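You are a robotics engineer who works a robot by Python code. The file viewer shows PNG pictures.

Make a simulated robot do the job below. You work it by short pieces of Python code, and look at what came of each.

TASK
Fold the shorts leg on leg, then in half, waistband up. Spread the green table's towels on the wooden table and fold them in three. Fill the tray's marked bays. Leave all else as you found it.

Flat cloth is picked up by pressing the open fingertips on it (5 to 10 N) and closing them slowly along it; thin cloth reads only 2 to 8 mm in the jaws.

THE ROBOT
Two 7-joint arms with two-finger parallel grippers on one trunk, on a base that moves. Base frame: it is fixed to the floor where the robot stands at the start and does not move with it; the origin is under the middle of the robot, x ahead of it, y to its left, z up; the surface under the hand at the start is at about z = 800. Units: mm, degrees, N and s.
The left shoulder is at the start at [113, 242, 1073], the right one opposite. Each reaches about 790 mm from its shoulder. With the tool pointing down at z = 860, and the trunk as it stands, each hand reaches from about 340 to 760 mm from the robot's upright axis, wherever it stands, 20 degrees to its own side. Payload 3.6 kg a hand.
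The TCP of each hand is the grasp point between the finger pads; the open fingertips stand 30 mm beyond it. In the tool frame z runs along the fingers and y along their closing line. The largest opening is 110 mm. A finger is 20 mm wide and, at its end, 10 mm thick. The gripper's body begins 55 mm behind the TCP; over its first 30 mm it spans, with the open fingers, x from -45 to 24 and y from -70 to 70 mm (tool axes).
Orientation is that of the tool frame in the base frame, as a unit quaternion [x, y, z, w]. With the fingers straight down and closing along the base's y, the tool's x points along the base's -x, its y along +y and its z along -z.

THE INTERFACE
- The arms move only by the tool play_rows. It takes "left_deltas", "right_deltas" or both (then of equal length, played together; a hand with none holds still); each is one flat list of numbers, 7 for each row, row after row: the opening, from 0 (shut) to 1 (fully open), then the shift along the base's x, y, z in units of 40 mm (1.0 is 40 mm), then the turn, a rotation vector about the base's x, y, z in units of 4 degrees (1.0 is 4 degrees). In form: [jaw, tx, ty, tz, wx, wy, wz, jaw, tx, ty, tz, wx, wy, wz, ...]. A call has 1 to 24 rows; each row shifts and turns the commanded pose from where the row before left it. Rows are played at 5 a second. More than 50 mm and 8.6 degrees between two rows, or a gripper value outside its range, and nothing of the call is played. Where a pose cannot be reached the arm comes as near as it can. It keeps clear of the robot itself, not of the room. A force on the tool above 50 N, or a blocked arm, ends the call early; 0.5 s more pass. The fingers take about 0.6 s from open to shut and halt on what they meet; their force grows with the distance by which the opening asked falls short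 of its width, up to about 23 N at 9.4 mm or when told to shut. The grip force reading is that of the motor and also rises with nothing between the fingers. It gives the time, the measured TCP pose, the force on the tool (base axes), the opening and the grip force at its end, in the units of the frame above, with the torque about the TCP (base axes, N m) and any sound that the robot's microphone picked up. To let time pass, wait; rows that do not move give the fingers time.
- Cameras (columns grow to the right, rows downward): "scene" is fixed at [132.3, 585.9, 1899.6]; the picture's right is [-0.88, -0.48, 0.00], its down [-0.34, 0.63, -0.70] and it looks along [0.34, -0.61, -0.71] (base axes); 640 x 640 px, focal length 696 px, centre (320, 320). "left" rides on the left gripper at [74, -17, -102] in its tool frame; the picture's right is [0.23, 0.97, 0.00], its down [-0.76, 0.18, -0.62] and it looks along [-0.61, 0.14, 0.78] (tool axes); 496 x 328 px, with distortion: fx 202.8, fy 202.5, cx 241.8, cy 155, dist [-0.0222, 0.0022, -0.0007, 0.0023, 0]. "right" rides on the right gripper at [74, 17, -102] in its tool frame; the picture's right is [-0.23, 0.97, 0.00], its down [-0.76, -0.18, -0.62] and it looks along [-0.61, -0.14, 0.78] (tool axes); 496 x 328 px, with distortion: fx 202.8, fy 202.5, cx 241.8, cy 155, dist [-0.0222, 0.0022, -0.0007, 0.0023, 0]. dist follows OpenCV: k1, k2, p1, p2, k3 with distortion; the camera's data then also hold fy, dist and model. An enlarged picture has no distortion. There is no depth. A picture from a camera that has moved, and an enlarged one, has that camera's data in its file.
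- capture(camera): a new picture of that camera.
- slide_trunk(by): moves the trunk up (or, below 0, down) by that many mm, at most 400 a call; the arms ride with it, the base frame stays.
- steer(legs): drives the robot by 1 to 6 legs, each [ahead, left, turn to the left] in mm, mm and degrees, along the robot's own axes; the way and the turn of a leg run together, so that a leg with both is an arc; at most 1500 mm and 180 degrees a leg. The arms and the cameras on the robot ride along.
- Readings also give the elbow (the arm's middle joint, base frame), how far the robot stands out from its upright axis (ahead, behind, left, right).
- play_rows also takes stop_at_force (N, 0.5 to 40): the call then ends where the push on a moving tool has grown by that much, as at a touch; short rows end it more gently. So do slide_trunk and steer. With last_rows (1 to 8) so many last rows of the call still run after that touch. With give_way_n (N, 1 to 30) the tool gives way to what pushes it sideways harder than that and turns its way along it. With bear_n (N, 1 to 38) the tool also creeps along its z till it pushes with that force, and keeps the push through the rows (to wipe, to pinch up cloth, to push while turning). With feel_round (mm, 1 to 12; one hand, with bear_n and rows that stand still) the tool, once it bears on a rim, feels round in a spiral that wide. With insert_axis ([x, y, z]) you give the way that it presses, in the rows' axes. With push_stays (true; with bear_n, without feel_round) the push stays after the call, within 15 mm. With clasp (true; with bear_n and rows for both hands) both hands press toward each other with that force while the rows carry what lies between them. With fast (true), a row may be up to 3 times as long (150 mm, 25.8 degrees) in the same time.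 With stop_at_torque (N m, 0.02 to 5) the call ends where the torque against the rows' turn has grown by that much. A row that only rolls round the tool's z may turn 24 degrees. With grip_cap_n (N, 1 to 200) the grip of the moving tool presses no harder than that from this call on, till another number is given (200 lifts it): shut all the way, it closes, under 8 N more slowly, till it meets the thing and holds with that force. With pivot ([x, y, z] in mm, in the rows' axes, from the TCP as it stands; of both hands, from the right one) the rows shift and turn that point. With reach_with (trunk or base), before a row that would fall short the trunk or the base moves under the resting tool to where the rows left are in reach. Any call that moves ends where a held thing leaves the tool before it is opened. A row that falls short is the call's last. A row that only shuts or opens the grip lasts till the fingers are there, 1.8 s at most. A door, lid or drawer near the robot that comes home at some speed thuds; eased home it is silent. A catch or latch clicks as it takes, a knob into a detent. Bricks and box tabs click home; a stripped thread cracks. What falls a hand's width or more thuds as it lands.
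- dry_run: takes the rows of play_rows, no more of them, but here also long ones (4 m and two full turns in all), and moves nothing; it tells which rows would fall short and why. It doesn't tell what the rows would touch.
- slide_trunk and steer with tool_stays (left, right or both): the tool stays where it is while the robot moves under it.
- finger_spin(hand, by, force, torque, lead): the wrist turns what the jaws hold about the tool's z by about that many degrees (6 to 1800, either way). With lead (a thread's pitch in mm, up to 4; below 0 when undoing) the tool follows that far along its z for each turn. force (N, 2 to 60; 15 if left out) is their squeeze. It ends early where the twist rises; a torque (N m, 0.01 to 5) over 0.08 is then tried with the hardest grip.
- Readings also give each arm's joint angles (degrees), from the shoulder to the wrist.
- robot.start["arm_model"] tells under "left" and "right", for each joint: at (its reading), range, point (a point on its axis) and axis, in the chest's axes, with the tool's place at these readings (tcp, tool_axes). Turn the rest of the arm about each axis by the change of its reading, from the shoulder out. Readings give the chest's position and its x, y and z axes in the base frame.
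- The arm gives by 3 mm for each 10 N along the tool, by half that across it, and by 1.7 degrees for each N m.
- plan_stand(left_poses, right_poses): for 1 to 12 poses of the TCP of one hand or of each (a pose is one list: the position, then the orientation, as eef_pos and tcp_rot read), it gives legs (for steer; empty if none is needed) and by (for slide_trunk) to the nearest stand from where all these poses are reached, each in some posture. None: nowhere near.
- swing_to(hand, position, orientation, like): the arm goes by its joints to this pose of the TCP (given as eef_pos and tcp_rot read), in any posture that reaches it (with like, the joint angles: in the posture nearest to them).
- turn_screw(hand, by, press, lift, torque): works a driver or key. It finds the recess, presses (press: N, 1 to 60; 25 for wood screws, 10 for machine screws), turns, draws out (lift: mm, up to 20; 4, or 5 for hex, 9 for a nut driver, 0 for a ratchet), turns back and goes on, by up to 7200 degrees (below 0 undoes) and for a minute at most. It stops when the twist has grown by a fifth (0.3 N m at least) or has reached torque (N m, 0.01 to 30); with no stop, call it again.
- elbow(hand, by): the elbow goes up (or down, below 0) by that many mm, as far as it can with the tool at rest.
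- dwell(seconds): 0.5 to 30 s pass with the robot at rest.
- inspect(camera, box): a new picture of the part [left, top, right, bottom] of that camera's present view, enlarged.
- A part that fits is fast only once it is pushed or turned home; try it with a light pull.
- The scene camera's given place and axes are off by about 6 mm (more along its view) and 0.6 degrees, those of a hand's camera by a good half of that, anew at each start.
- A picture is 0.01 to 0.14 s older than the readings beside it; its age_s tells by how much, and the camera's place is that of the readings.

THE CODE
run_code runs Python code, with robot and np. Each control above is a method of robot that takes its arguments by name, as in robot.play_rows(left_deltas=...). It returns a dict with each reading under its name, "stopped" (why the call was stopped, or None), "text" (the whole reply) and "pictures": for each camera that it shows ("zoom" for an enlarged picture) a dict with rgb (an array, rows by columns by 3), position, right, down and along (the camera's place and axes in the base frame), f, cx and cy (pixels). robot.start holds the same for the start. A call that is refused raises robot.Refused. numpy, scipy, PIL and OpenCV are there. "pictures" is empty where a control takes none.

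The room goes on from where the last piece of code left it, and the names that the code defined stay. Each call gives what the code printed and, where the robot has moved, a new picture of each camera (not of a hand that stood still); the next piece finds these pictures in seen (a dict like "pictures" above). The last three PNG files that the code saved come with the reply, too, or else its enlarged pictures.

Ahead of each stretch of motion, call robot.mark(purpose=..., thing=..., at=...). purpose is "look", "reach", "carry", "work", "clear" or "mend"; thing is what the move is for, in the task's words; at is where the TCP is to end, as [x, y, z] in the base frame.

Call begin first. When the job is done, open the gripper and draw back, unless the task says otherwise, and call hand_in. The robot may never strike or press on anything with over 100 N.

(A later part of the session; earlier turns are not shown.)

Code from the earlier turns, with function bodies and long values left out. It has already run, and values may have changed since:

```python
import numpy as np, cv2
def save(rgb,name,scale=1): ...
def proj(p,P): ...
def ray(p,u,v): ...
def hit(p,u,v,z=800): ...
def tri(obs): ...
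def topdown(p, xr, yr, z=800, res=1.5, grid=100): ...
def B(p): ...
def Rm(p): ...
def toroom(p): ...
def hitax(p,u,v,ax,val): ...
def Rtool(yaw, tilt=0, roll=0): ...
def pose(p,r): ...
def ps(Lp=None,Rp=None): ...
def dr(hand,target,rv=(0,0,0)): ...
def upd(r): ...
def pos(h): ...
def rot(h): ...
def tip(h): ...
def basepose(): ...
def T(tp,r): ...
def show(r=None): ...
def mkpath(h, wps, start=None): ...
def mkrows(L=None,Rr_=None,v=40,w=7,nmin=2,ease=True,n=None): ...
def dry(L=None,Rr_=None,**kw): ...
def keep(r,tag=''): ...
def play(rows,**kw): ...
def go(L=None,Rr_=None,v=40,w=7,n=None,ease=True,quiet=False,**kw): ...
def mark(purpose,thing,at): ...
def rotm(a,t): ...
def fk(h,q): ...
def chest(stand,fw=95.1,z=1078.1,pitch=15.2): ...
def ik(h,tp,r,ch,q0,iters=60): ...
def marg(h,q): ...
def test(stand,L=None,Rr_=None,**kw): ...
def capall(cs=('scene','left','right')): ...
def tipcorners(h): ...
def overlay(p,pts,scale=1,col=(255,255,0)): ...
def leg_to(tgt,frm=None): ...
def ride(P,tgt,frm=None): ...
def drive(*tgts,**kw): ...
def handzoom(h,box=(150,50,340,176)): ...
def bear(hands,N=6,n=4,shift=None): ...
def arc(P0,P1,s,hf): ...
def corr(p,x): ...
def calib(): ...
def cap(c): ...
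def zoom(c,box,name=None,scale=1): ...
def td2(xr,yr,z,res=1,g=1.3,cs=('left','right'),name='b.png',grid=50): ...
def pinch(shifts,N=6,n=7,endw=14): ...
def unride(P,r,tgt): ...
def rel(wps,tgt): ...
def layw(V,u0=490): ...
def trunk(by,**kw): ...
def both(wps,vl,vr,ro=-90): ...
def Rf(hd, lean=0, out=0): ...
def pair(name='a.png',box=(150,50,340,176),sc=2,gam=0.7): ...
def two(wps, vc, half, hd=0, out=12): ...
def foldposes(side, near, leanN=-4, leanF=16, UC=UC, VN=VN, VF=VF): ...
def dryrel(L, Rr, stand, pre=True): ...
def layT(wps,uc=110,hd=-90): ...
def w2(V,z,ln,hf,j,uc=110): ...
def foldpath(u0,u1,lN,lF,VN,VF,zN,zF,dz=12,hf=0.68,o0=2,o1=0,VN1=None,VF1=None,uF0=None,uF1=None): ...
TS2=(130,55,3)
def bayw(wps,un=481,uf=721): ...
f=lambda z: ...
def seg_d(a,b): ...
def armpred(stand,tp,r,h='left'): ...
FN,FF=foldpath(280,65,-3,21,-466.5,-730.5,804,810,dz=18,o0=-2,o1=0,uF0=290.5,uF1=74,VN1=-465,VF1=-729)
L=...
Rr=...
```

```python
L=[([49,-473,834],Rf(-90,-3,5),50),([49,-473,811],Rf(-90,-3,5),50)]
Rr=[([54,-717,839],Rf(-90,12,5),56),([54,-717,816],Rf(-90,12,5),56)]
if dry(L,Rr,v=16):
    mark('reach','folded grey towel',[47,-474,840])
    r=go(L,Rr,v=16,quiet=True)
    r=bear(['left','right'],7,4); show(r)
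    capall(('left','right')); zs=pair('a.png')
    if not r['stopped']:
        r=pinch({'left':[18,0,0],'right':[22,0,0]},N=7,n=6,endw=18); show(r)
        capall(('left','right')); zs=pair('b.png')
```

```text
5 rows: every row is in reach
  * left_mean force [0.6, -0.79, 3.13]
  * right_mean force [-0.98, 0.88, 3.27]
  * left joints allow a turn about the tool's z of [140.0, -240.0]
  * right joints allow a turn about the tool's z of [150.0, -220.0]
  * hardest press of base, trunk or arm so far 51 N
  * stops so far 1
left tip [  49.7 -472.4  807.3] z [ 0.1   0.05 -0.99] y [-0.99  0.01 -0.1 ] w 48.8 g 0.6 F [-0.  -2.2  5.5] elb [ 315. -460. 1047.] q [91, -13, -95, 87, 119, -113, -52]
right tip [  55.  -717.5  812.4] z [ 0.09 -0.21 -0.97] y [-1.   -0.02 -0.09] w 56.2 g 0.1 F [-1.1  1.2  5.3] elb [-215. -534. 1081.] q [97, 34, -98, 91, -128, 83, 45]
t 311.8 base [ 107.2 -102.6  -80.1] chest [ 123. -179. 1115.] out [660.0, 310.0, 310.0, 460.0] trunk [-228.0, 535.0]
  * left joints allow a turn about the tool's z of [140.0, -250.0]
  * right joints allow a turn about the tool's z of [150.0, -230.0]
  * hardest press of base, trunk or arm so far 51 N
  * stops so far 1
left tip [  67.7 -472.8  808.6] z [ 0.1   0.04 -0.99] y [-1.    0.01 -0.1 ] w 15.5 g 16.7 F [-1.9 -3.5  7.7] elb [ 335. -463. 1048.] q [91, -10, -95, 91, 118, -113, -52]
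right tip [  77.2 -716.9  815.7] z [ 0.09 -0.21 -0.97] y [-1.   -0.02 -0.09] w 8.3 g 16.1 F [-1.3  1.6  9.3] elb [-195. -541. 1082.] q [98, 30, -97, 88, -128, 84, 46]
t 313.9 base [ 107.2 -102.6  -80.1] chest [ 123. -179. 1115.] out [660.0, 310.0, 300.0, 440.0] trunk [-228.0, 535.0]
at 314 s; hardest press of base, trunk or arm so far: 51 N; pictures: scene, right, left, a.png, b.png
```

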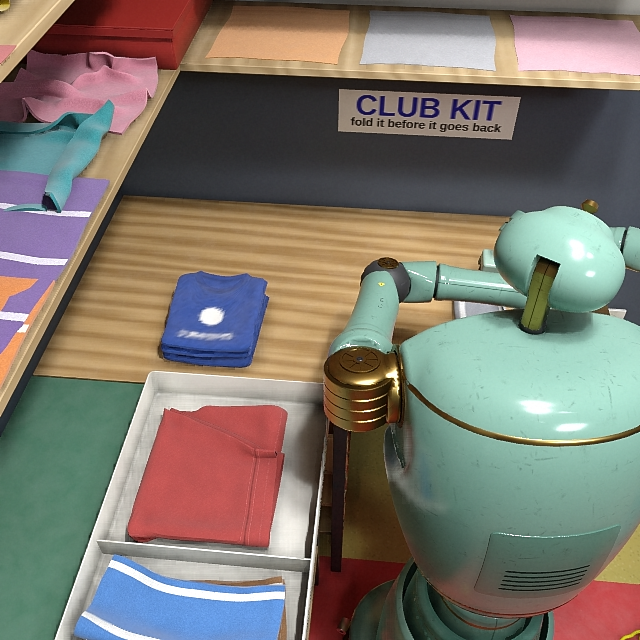

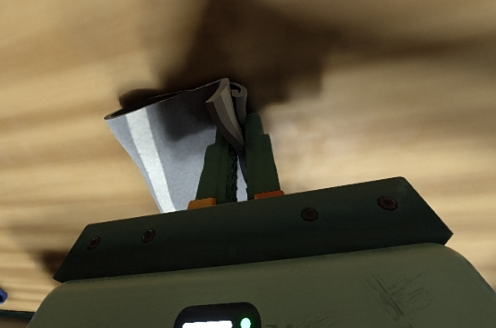

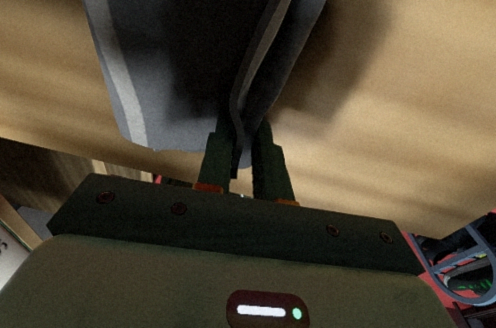

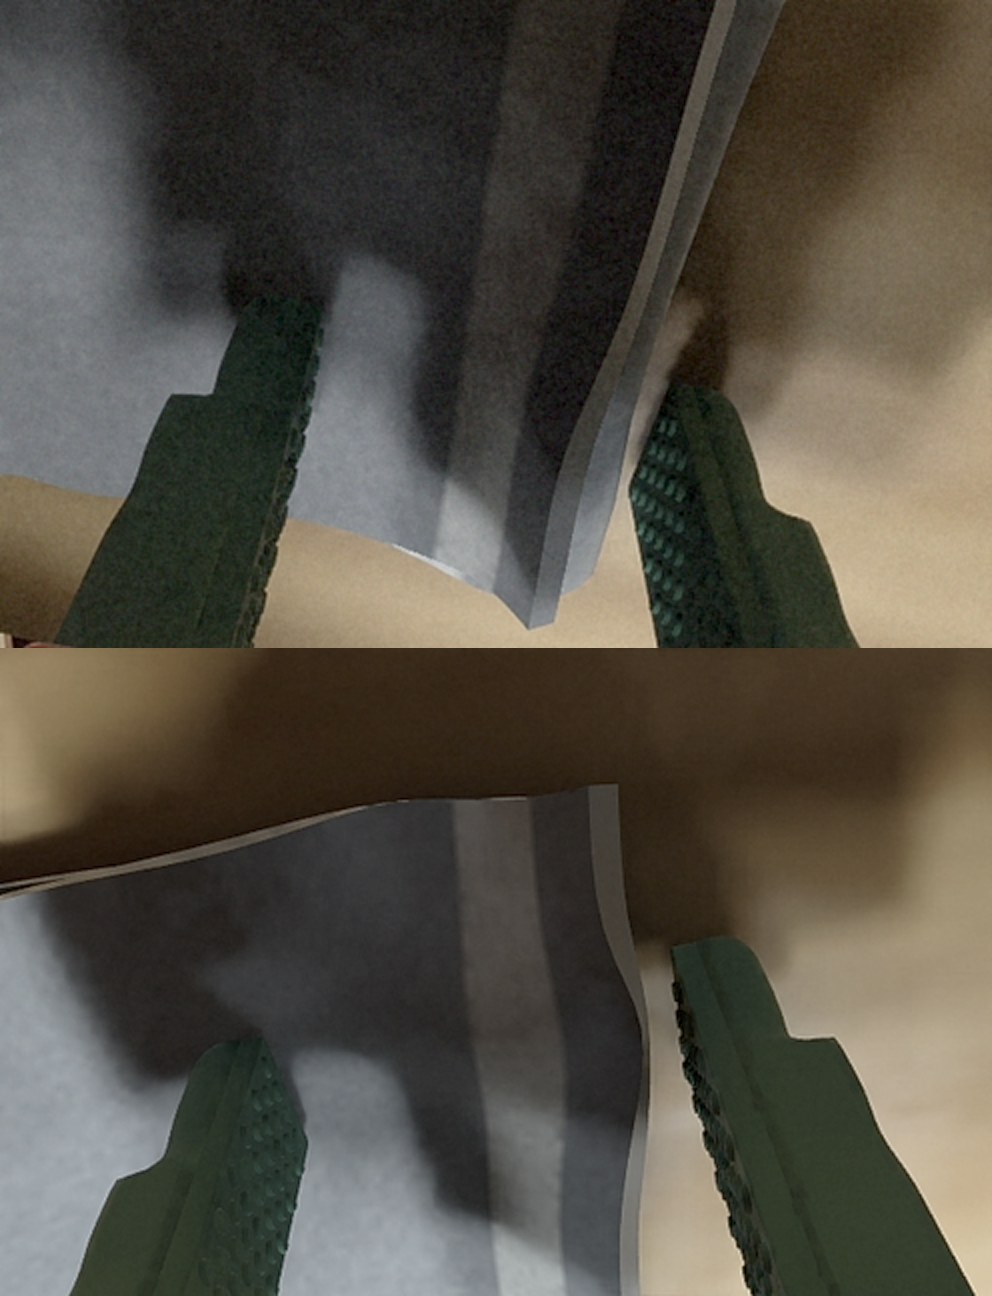

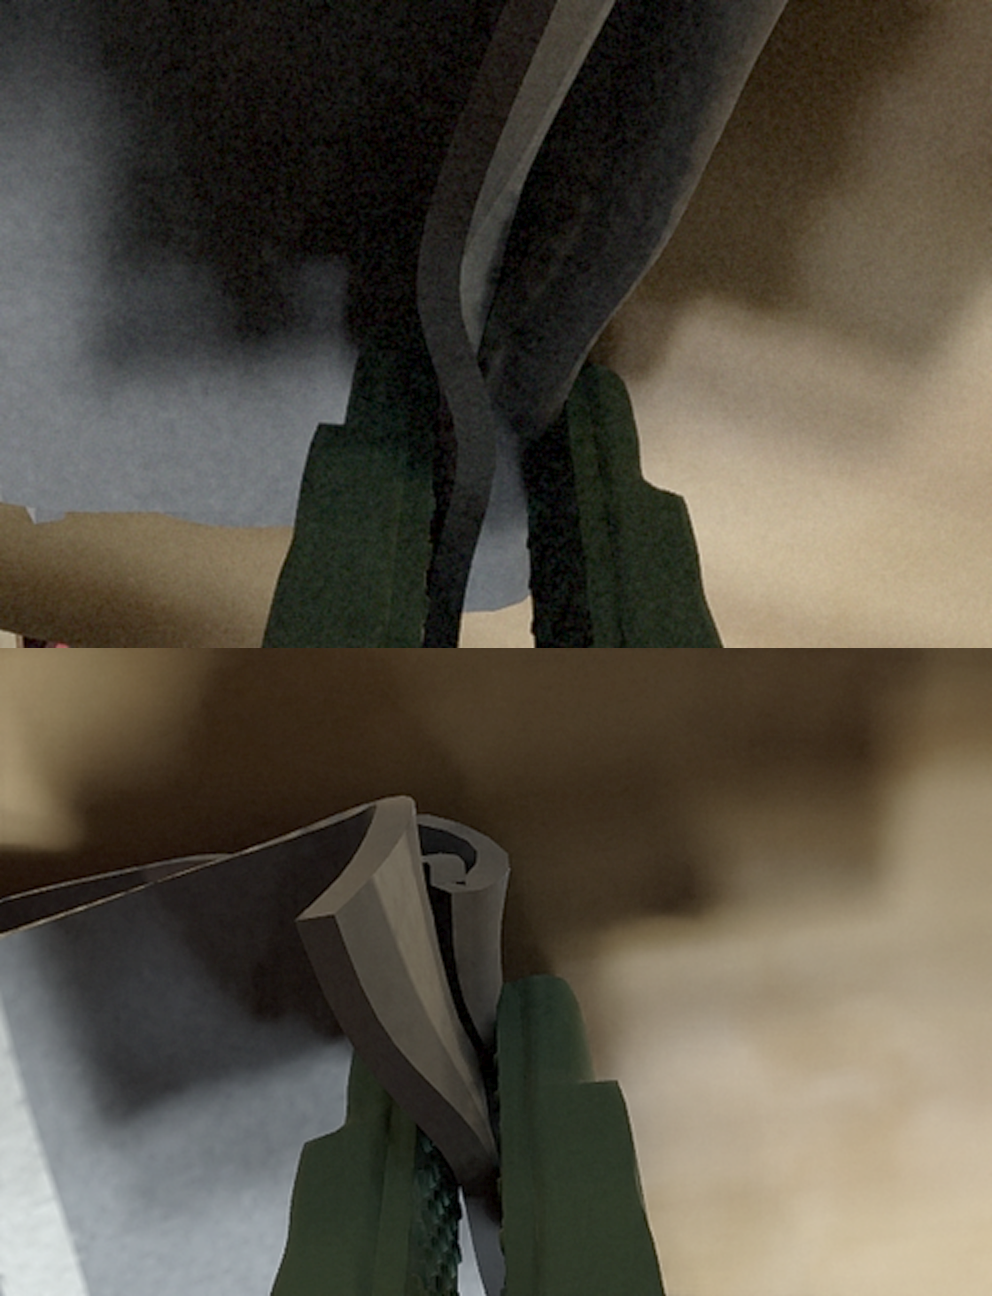

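```python
l0=tip('left'); r0=tip('right')
L=[([l0[0]+15,l0[1]-1,850],Rf(-90,-3,3),0)]
Rr=[([r0[0]+15,r0[1]+1,855],Rf(-90,12,3),0)]
mark('carry','folded grey towel',[481,165,1045])
r=go(L,Rr,v=18)
capall(('left','right')); zs=pair('a.png')
```

```text
* left joints allow a turn about the tool's z of [150.0, -270.0]
  * right joints allow a turn about the tool's z of [150.0, -220.0]
  * hardest press of base, trunk or arm so far 51 N
  * stops so far 1
left tip [  83.5 -473.8  847.7] z [ 0.05  0.06 -1.  ] y [-1.    0.   -0.05] w 14.7 g 14.2 F [-0.2 -0.5 -0.3] elb [ 360. -468. 1073.] q [96, -5, -92, 97, 124, -113, -51]
right tip [  91.6 -716.9  850.9] z [ 0.06 -0.21 -0.98] y [-1.   -0.01 -0.05] w 6.9 g 17.4 F [ 0.4  0.7 -0.4] elb [-180. -546. 1105.] q [102, 28, -98, 88, -127, 90, 45]
t 315.5 base [ 107.2 -102.6  -80.1] chest [ 123. -180. 1115.] out [660.0, 310.0, 300.0, 430.0] trunk [-228.0, 535.0]
at 316 s; hardest press of base, trunk or arm so far: 51 N; pictures: scene, right, left, a.png
```

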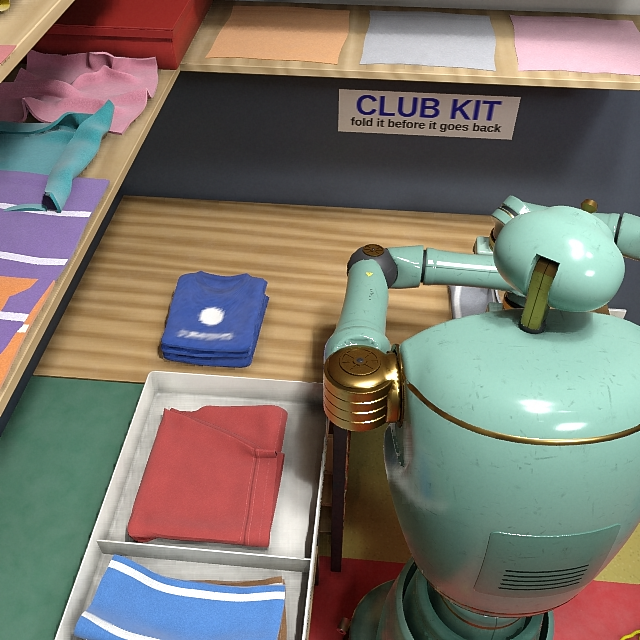

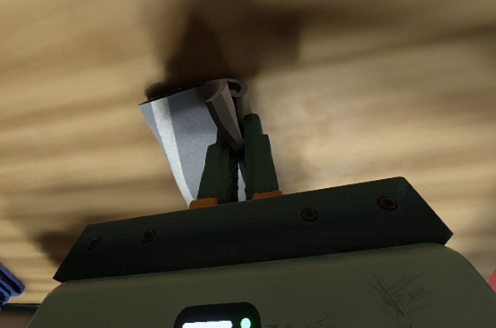

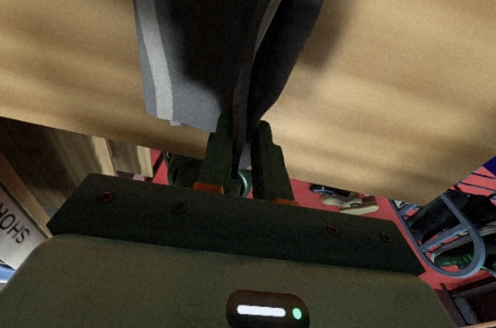

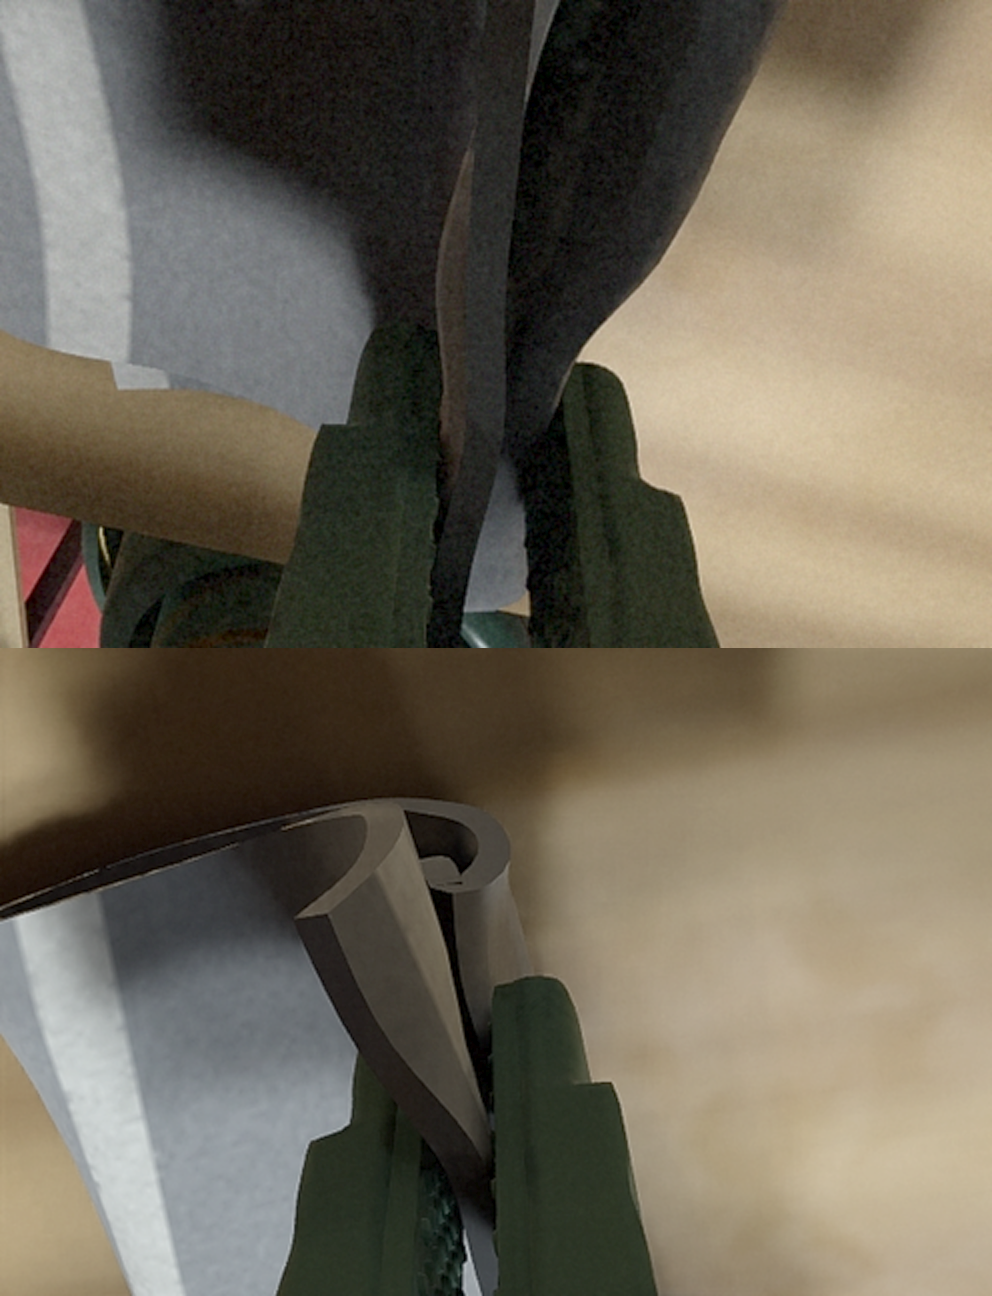

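```python
Nb,Fb=bayw([(160,1010,0,18)],480,722)
L=[([128,-474,920],Rf(-90,-4,0),0)]+rel(Nb,TS2)
Rr=[([134,-716,924],Rf(-90,14,0),0)]+rel(Fb,TS2)
print(armpred(TS2,Nb[0][0],Nb[0][1]))
if dry(L,Rr,v=26):
    mark('carry','folded grey towel',[480,160,1040])
    r=go(L,Rr,v=26)
    if not r['stopped']:
        r=drive((116,-24,-38),TS2)
        capall()
        td2((400,820),(-80,260),835,res=1,g=1.3)
        zs=pair('a.png',(110,30,380,210),sc=1.4)
```

```text
{'d': 338, 'E': [489.0, 445.0, 1178.0], 'clear': 78}
13 rows: every row is in reach
  * left joints allow a turn about the tool's z of [140.0, -270.0]
  * right joints allow a turn about the tool's z of [150.0, -210.0]
  * hardest press of base, trunk or arm so far 51 N
  * stops so far 1
left tip [ 253.5 -437.2 1009.5] z [-0.01  0.1  -0.99] y [-0.99 -0.12  0.  ] w 14.7 g 14.3 F [-0.5 -0.6 -0.6] elb [ 538. -406. 1187.] q [117, 29, -81, 122, 155, -118, -48]
right tip [ 282.9 -677.6 1013.4] z [ 0.03 -0.31 -0.95] y [-0.99 -0.12  0.01] w 6.9 g 17.2 F [-0.1  0.2 -1.2] elb [   2. -517. 1201.] q [120, -7, -95, 61, -122, 105, 37]
t 319.0 base [ 107.2 -102.6  -80.1] chest [ 123. -180. 1115.] out [650.0, 310.0, 430.0, 300.0] trunk [-228.0, 535.0]
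  * hardest press of base, trunk or arm so far 51 N
  * stops so far 1
left tip [ 484.9  155.6 1009.2] z [-0.1  -0.01 -0.99] y [-0.   -1.    0.01] w 10.9 g 14.0 F [ 0.5 -0.3 -0.5] elb [ 490.  443. 1186.] q [117, 30, -81, 122, 155, -118, -48]
right tip [ 726.7  153.9 1013.5] z [ 0.31 -0.01 -0.95] y [-0.01 -1.    0.01] w 6.7 g 17.5 F [-0.8 -0.  -0.9] elb [ 532. -103. 1201.] q [120, -7, -95, 61, -122, 105, 37]
t 323.7 base [128.5  52.6   2.5] chest [ 213.   59. 1115.] out [650.0, 300.0, 430.0, 300.0] trunk [-228.0, 535.0]
at 324 s; hardest press of base, trunk or arm so far: 51 N; pictures: scene, right, left, b.png, a.png
```

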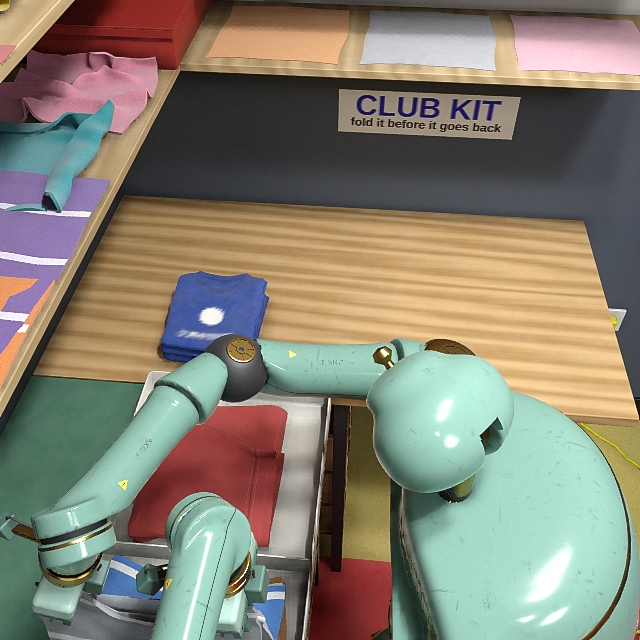

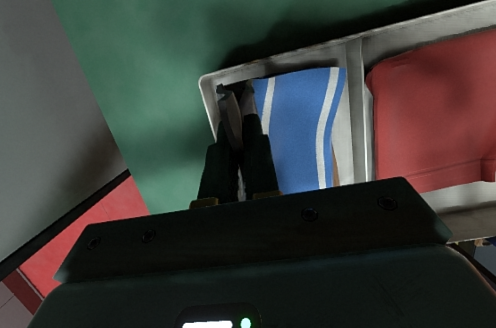

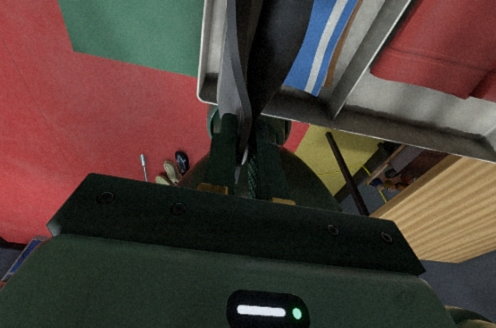

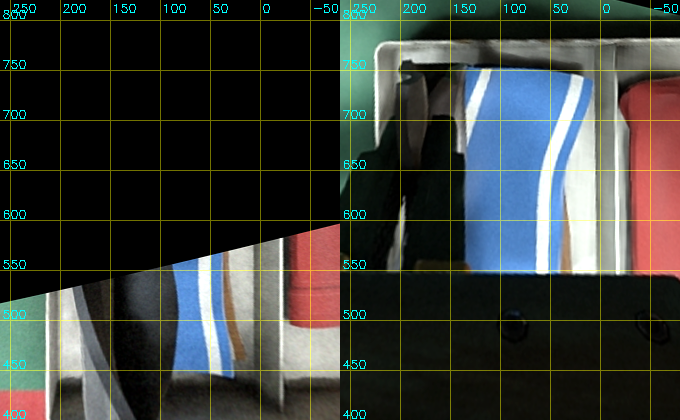

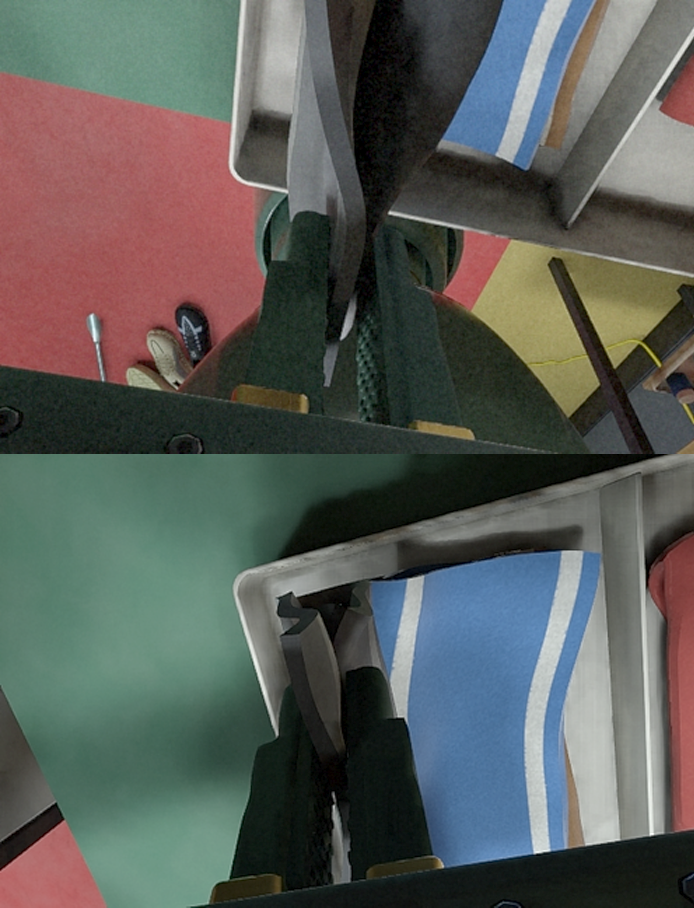

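```python
L,Rr=bayw([(160,944,0,18),(154,925,1,17),(124,907,5,15),(88,875,10,12),(64,850,14,12)],480,722)
if dry(L,Rr,v=20):
    mark('carry','folded grey towel',[483,57,879])
    r=go(L,Rr,v=20)
    capall()
    td2((400,820),(-80,260),848,res=1,g=1.4)
    zs=pair('a.png',(100,30,370,210),sc=1.4)
```

```text
13 rows: every row is in reach
  * left joints allow a turn about the tool's z of [160.0, -260.0]
  * right joints allow a turn about the tool's z of [150.0, -220.0]
  * hardest press of base, trunk or arm so far 51 N
  * stops so far 1
left tip [479.6  63.9 849.6] z [-0.1   0.24 -0.97] y [-0.02 -0.97 -0.24] w 10.9 g 14.3 F [0.8 0.1 0.3] elb [ 533.  295. 1100.] q [101, 2, -98, 106, 135, -118, -39]
right tip [722.2  64.2 854. ] z [ 0.2   0.24 -0.95] y [ 0.05 -0.97 -0.23] w 6.7 g 17.1 F [-1.   1.4 -0.2] elb [ 547. -246. 1085.] q [98, 20, -92, 86, -124, 82, 45]
t 327.5 base [128.6  52.5   2.5] chest [ 212.   59. 1116.] out [650.0, 300.0, 300.0, 380.0] trunk [-228.0, 535.0]
at 328 s; hardest press of base, trunk or arm so far: 51 N; pictures: scene, right, left, b.png, a.png
```

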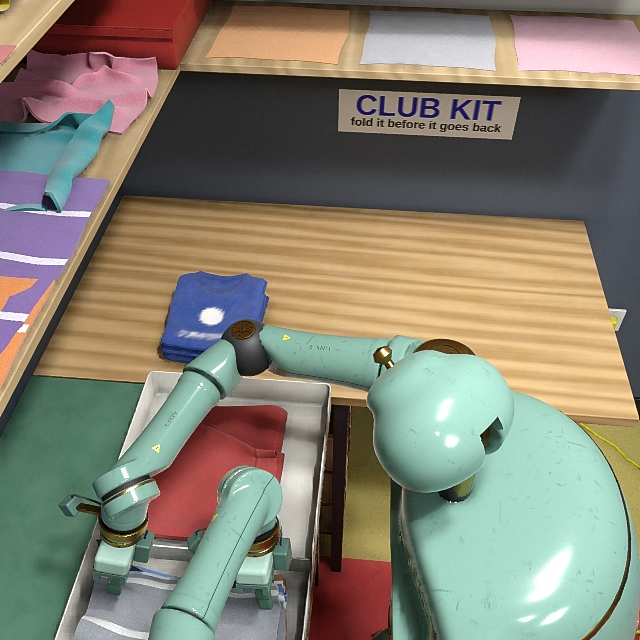

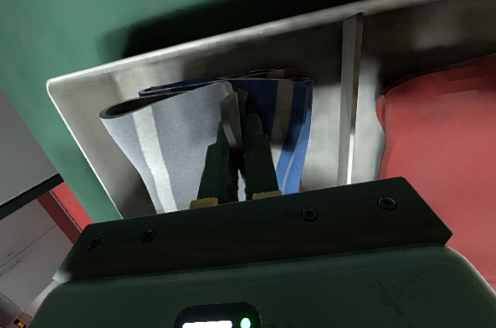

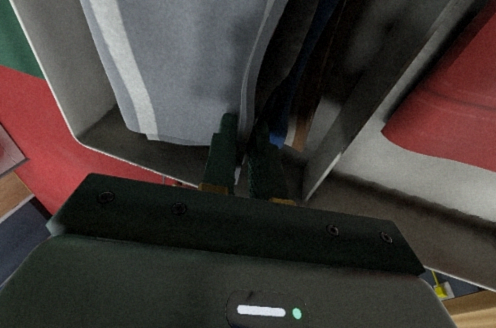

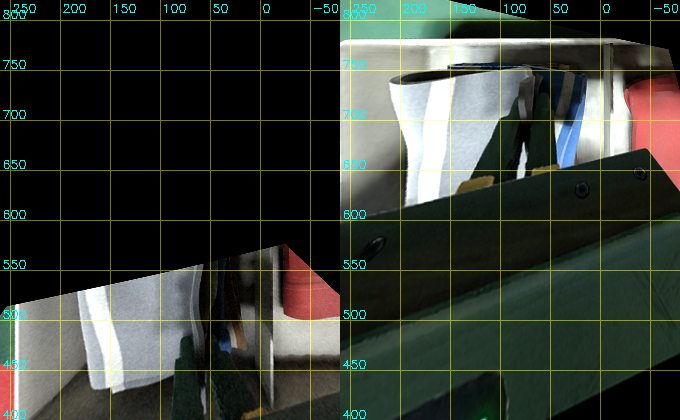

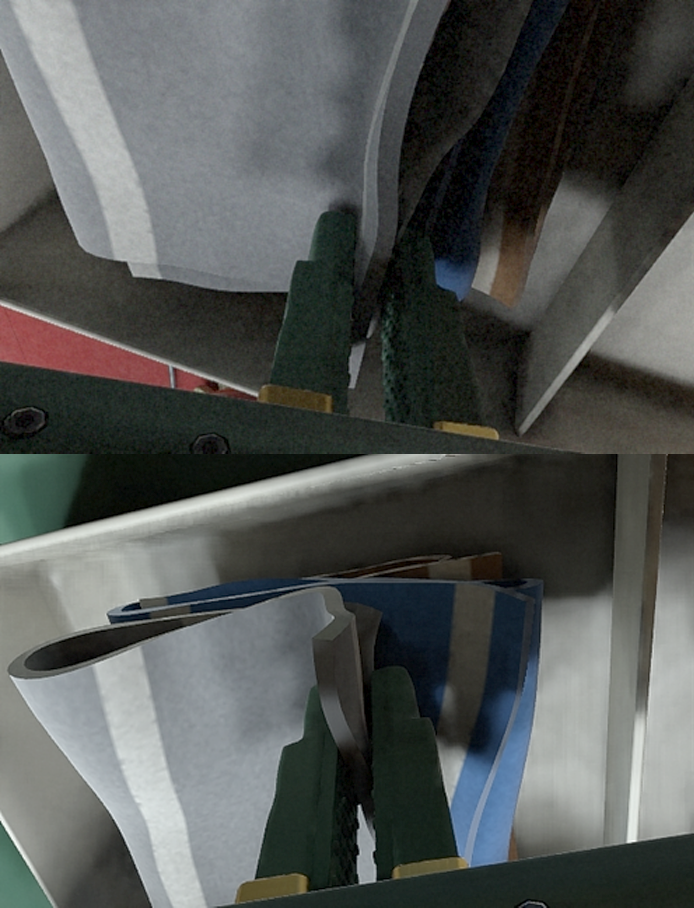

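```python
L=[([480,63,850],Rf(0,-6,14),0),([480,54,851],Rf(0,-6,12),28),([480,36,851],Rf(0,-6,8),28),([480,36,878],Rf(0,-6,6),32),([490,70,960],Rf(0,2,2),44)]
Rr=[([722,55,854],Rf(0,12,14),0),([722,46,856],Rf(0,12,12),27),([722,30,856],Rf(0,12,8),27),([722,30,883],Rf(0,12,6),32),([705,25,965],Rf(0,14,2),44)]
if dry(L,Rr,v=16):
    mark('clear','folded grey towel',[489,69,990])
    r=go(L,Rr,v=16)
    capall()
    td2((400,820),(-80,260),850,res=1,g=1.3)
    zs=pair('a.png',(100,0,370,180),sc=1.5)
```

```text
12 rows: every row is in reach
  * left joints allow a turn about the tool's z of [170.0, -270.0]
  * right joints allow a turn about the tool's z of [150.0, -220.0]
  * hardest press of base, trunk or arm so far 51 N
  * stops so far 1
left tip [490.3  70.1 960. ] z [ 0.04  0.03 -1.  ] y [-0.   -1.   -0.03] w 43.4 g 0.0 F [ 0.2 -0.4 -0.2] elb [ 525.  349. 1168.] q [113, 12, -85, 118, 138, -114, -38]
right tip [705.   25.3 965.3] z [ 0.24  0.04 -0.97] y [ 0.01 -1.   -0.04] w 43.7 g 0.1 F [-0.4  0.3 -0.4] elb [ 540. -251. 1176.] q [116, 21, -95, 92, -122, 100, 43]
t 330.4 base [128.6  52.5   2.5] chest [ 212.   59. 1116.] out [630.0, 300.0, 340.0, 380.0] trunk [-228.0, 535.0]
at 330 s; hardest press of base, trunk or arm so far: 51 N; pictures: scene, right, left, b.png, a.png
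```

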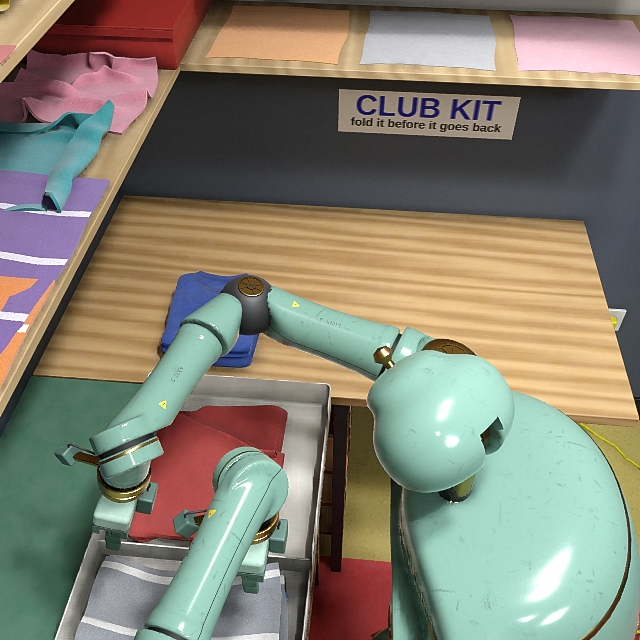

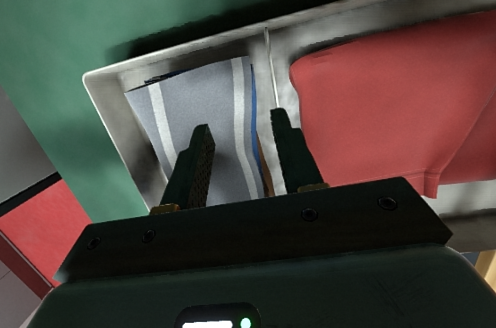

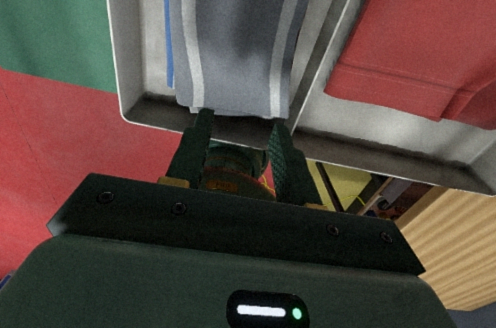

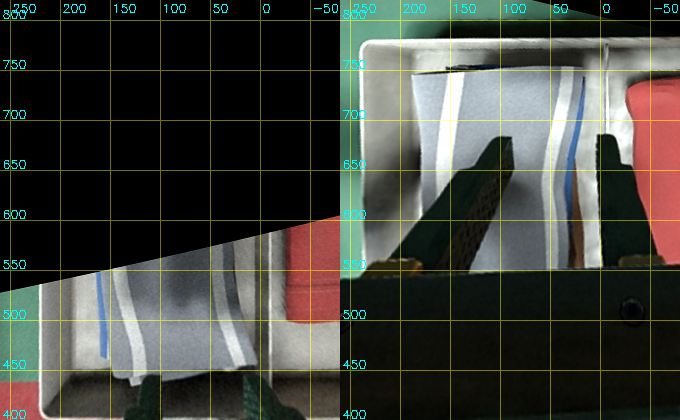

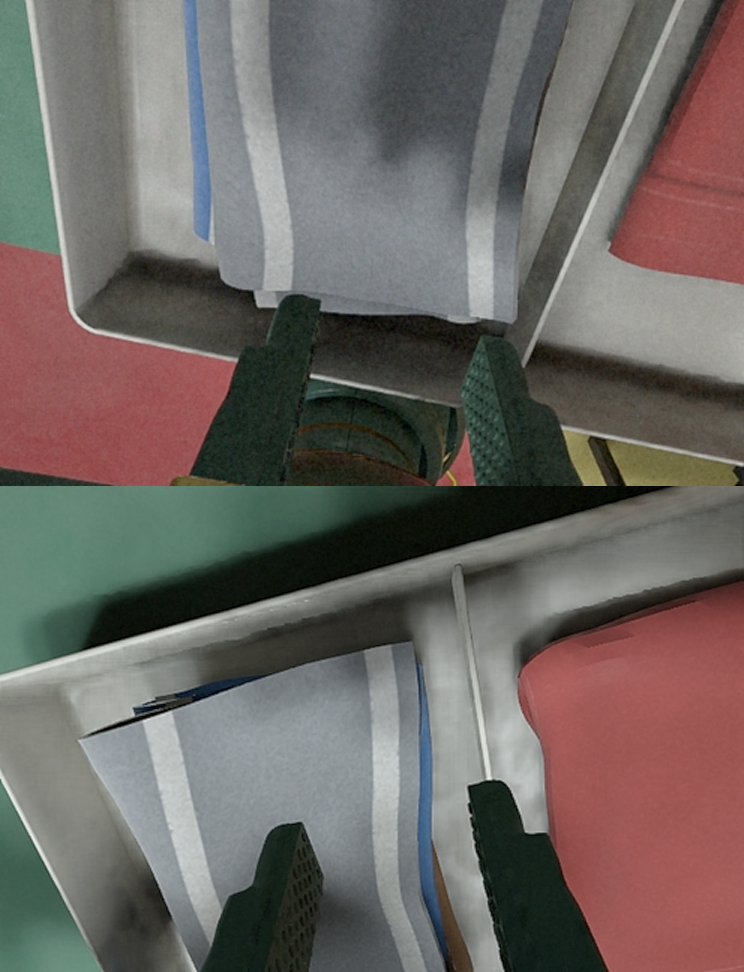

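```python
L=[([505,150,1065],Rf(0,36,0),110)]
Rr=[([600,-100,1030],Rf(0,25,0),80),([505,-190,1065],Rf(0,36,0),110)]
L=[([495,115,1020],Rf(0,20,0),80)]+L
for w_ in L: print(armpred(basepose(),w_[0],w_[1]))
if dry(L,Rr,v=36):
    mark('clear','hands away from the tray',[487,150,1089])
    r=go(L,Rr,v=36)
    capall()
    zoom('scene',(40,340,360,640),'c.png')
    zl=zoom('left',(120,0,400,185)); zr=zoom('right',(100,0,380,185))
    save(np.vstack([cv2.resize(z['rgb'],None,fx=1.7,fy=1.7,interpolation=cv2.INTER_CUBIC) for z in(zl,zr)]),'a.png')
```

```text
{'d': 295, 'E': [512.0, 386.0, 1179.0], 'clear': 95}
{'d': 252, 'E': [502.0, 406.0, 1193.0], 'clear': 88}
11 rows: right hand would fall short: row 9, 10, 11 (row 9: joint 4 at its end (1 is at the shoulder); short by 34.0 mm and 3.0 degrees; the last pose is in reach with the trunk moved by -100.0 mm; with reach_with the robot looks for a place from which the rows are in reach)
at 330 s; hardest press of base, trunk or arm so far: 51 N; pictures: scene
```

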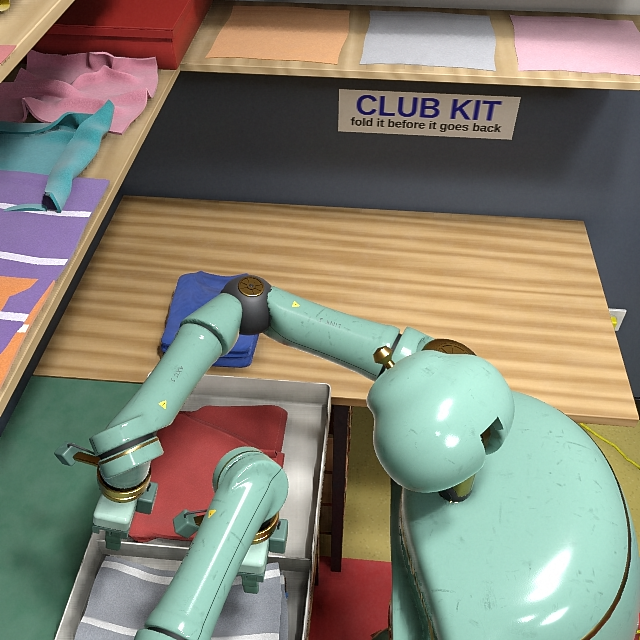

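```python
L=[([500,110,1020],Rf(0,18,0),80),([525,140,1070],Rf(0,32,0),110)]
Rr=[([630,-90,1025],Rf(0,23,0),80),([560,-190,1075],Rf(0,32,0),110)]
if dry(L,Rr,v=36):
    mark('clear','hands away from the tray',[509,140,1095])
    r=go(L,Rr,v=36)
    capall()
    zoom('scene',(40,340,360,640),'c.png')
    zl=zoom('left',(120,0,400,185)); zr=zoom('right',(100,0,380,185))
    save(np.vstack([cv2.resize(z['rgb'],None,fx=1.7,fy=1.7,interpolation=cv2.INTER_CUBIC) for z in(zl,zr)]),'a.png')
```

```text
10 rows: every row is in reach
  * left joints allow a turn about the tool's z of [170.0, -230.0]
  * right joints allow a turn about the tool's z of [140.0, -210.0]
  * hardest press of base, trunk or arm so far 51 N
  * stops so far 1
left tip [ 525.3  139.9 1070.2] z [ 0.53  0.01 -0.85] y [-0.   -1.   -0.01] w 110.1 g 0.0 F [ 0.3 -0.2 -0.3] elb [ 474.  420. 1252.] q [130, 25, -80, 134, 134, -121, -32]
right tip [ 559.9 -190.5 1074.9] z [ 0.53  0.   -0.85] y [-0. -1. -0.] w 107.5 g 0.0 F [ 0.5  0.2 -0.9] elb [ 363. -459. 1191.] q [139, 70, -90, 142, -123, 114, 37]
t 332.8 base [128.6  52.5   2.5] chest [ 212.   59. 1115.] out [430.0, 300.0, 410.0, 580.0] trunk [-228.0, 535.0]
at 333 s; hardest press of base, trunk or arm so far: 51 N; pictures: scene, right, left, c.png, a.png
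```

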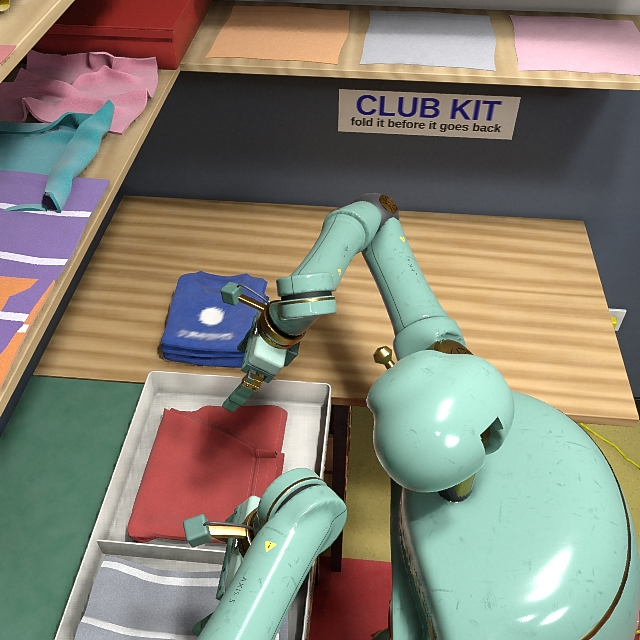

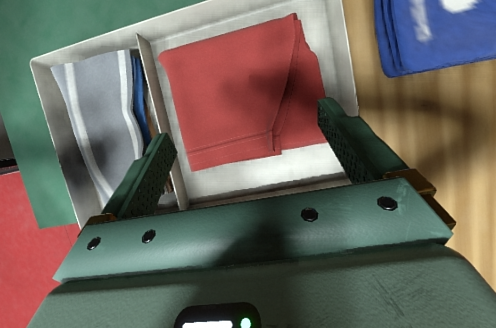

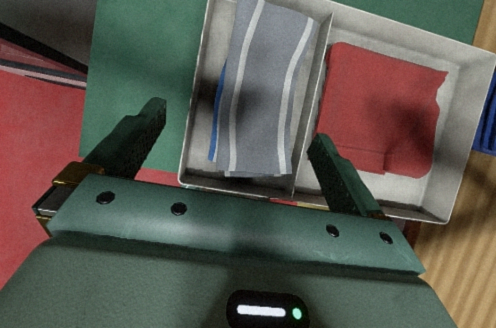

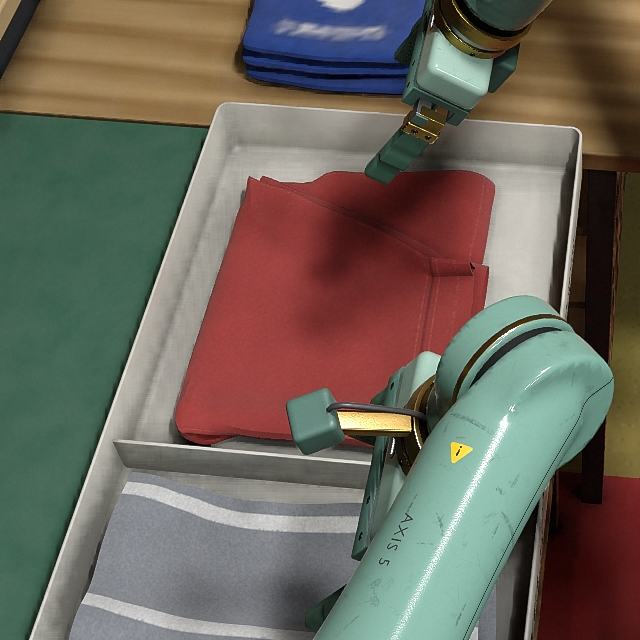

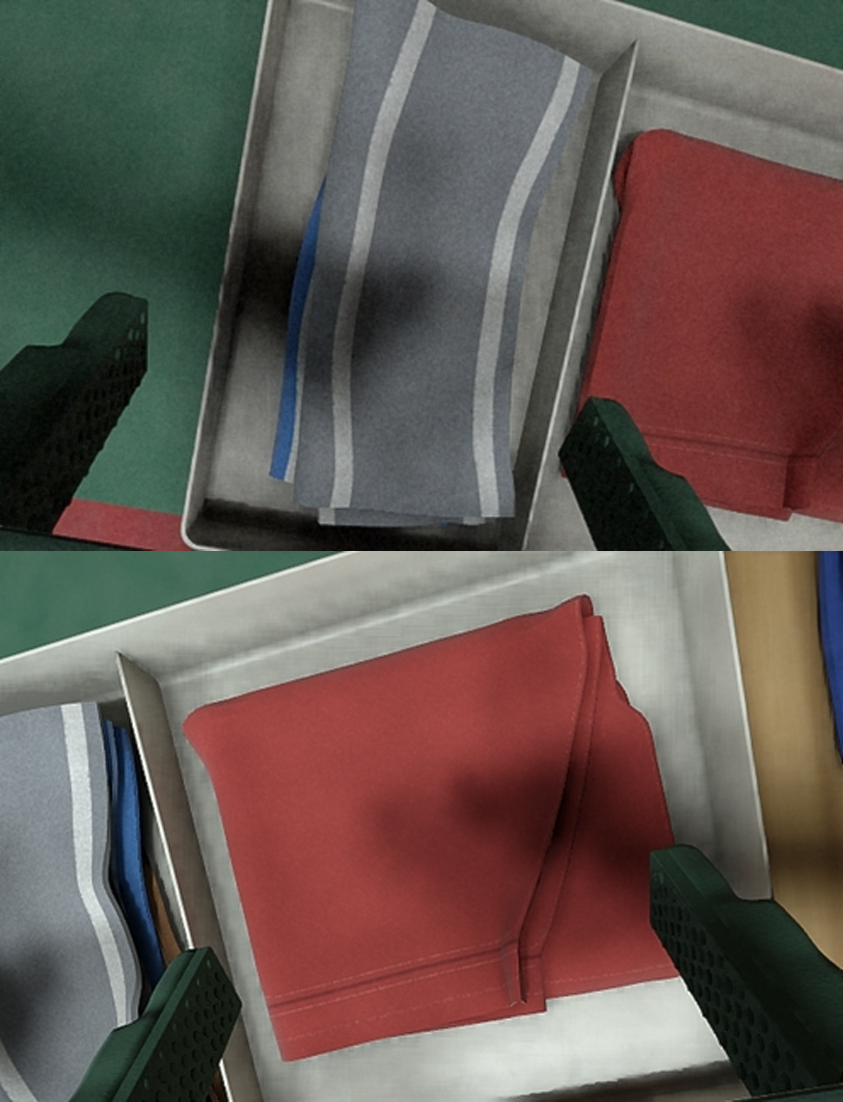

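Request:
hand_in()

```text
Handed in.
```

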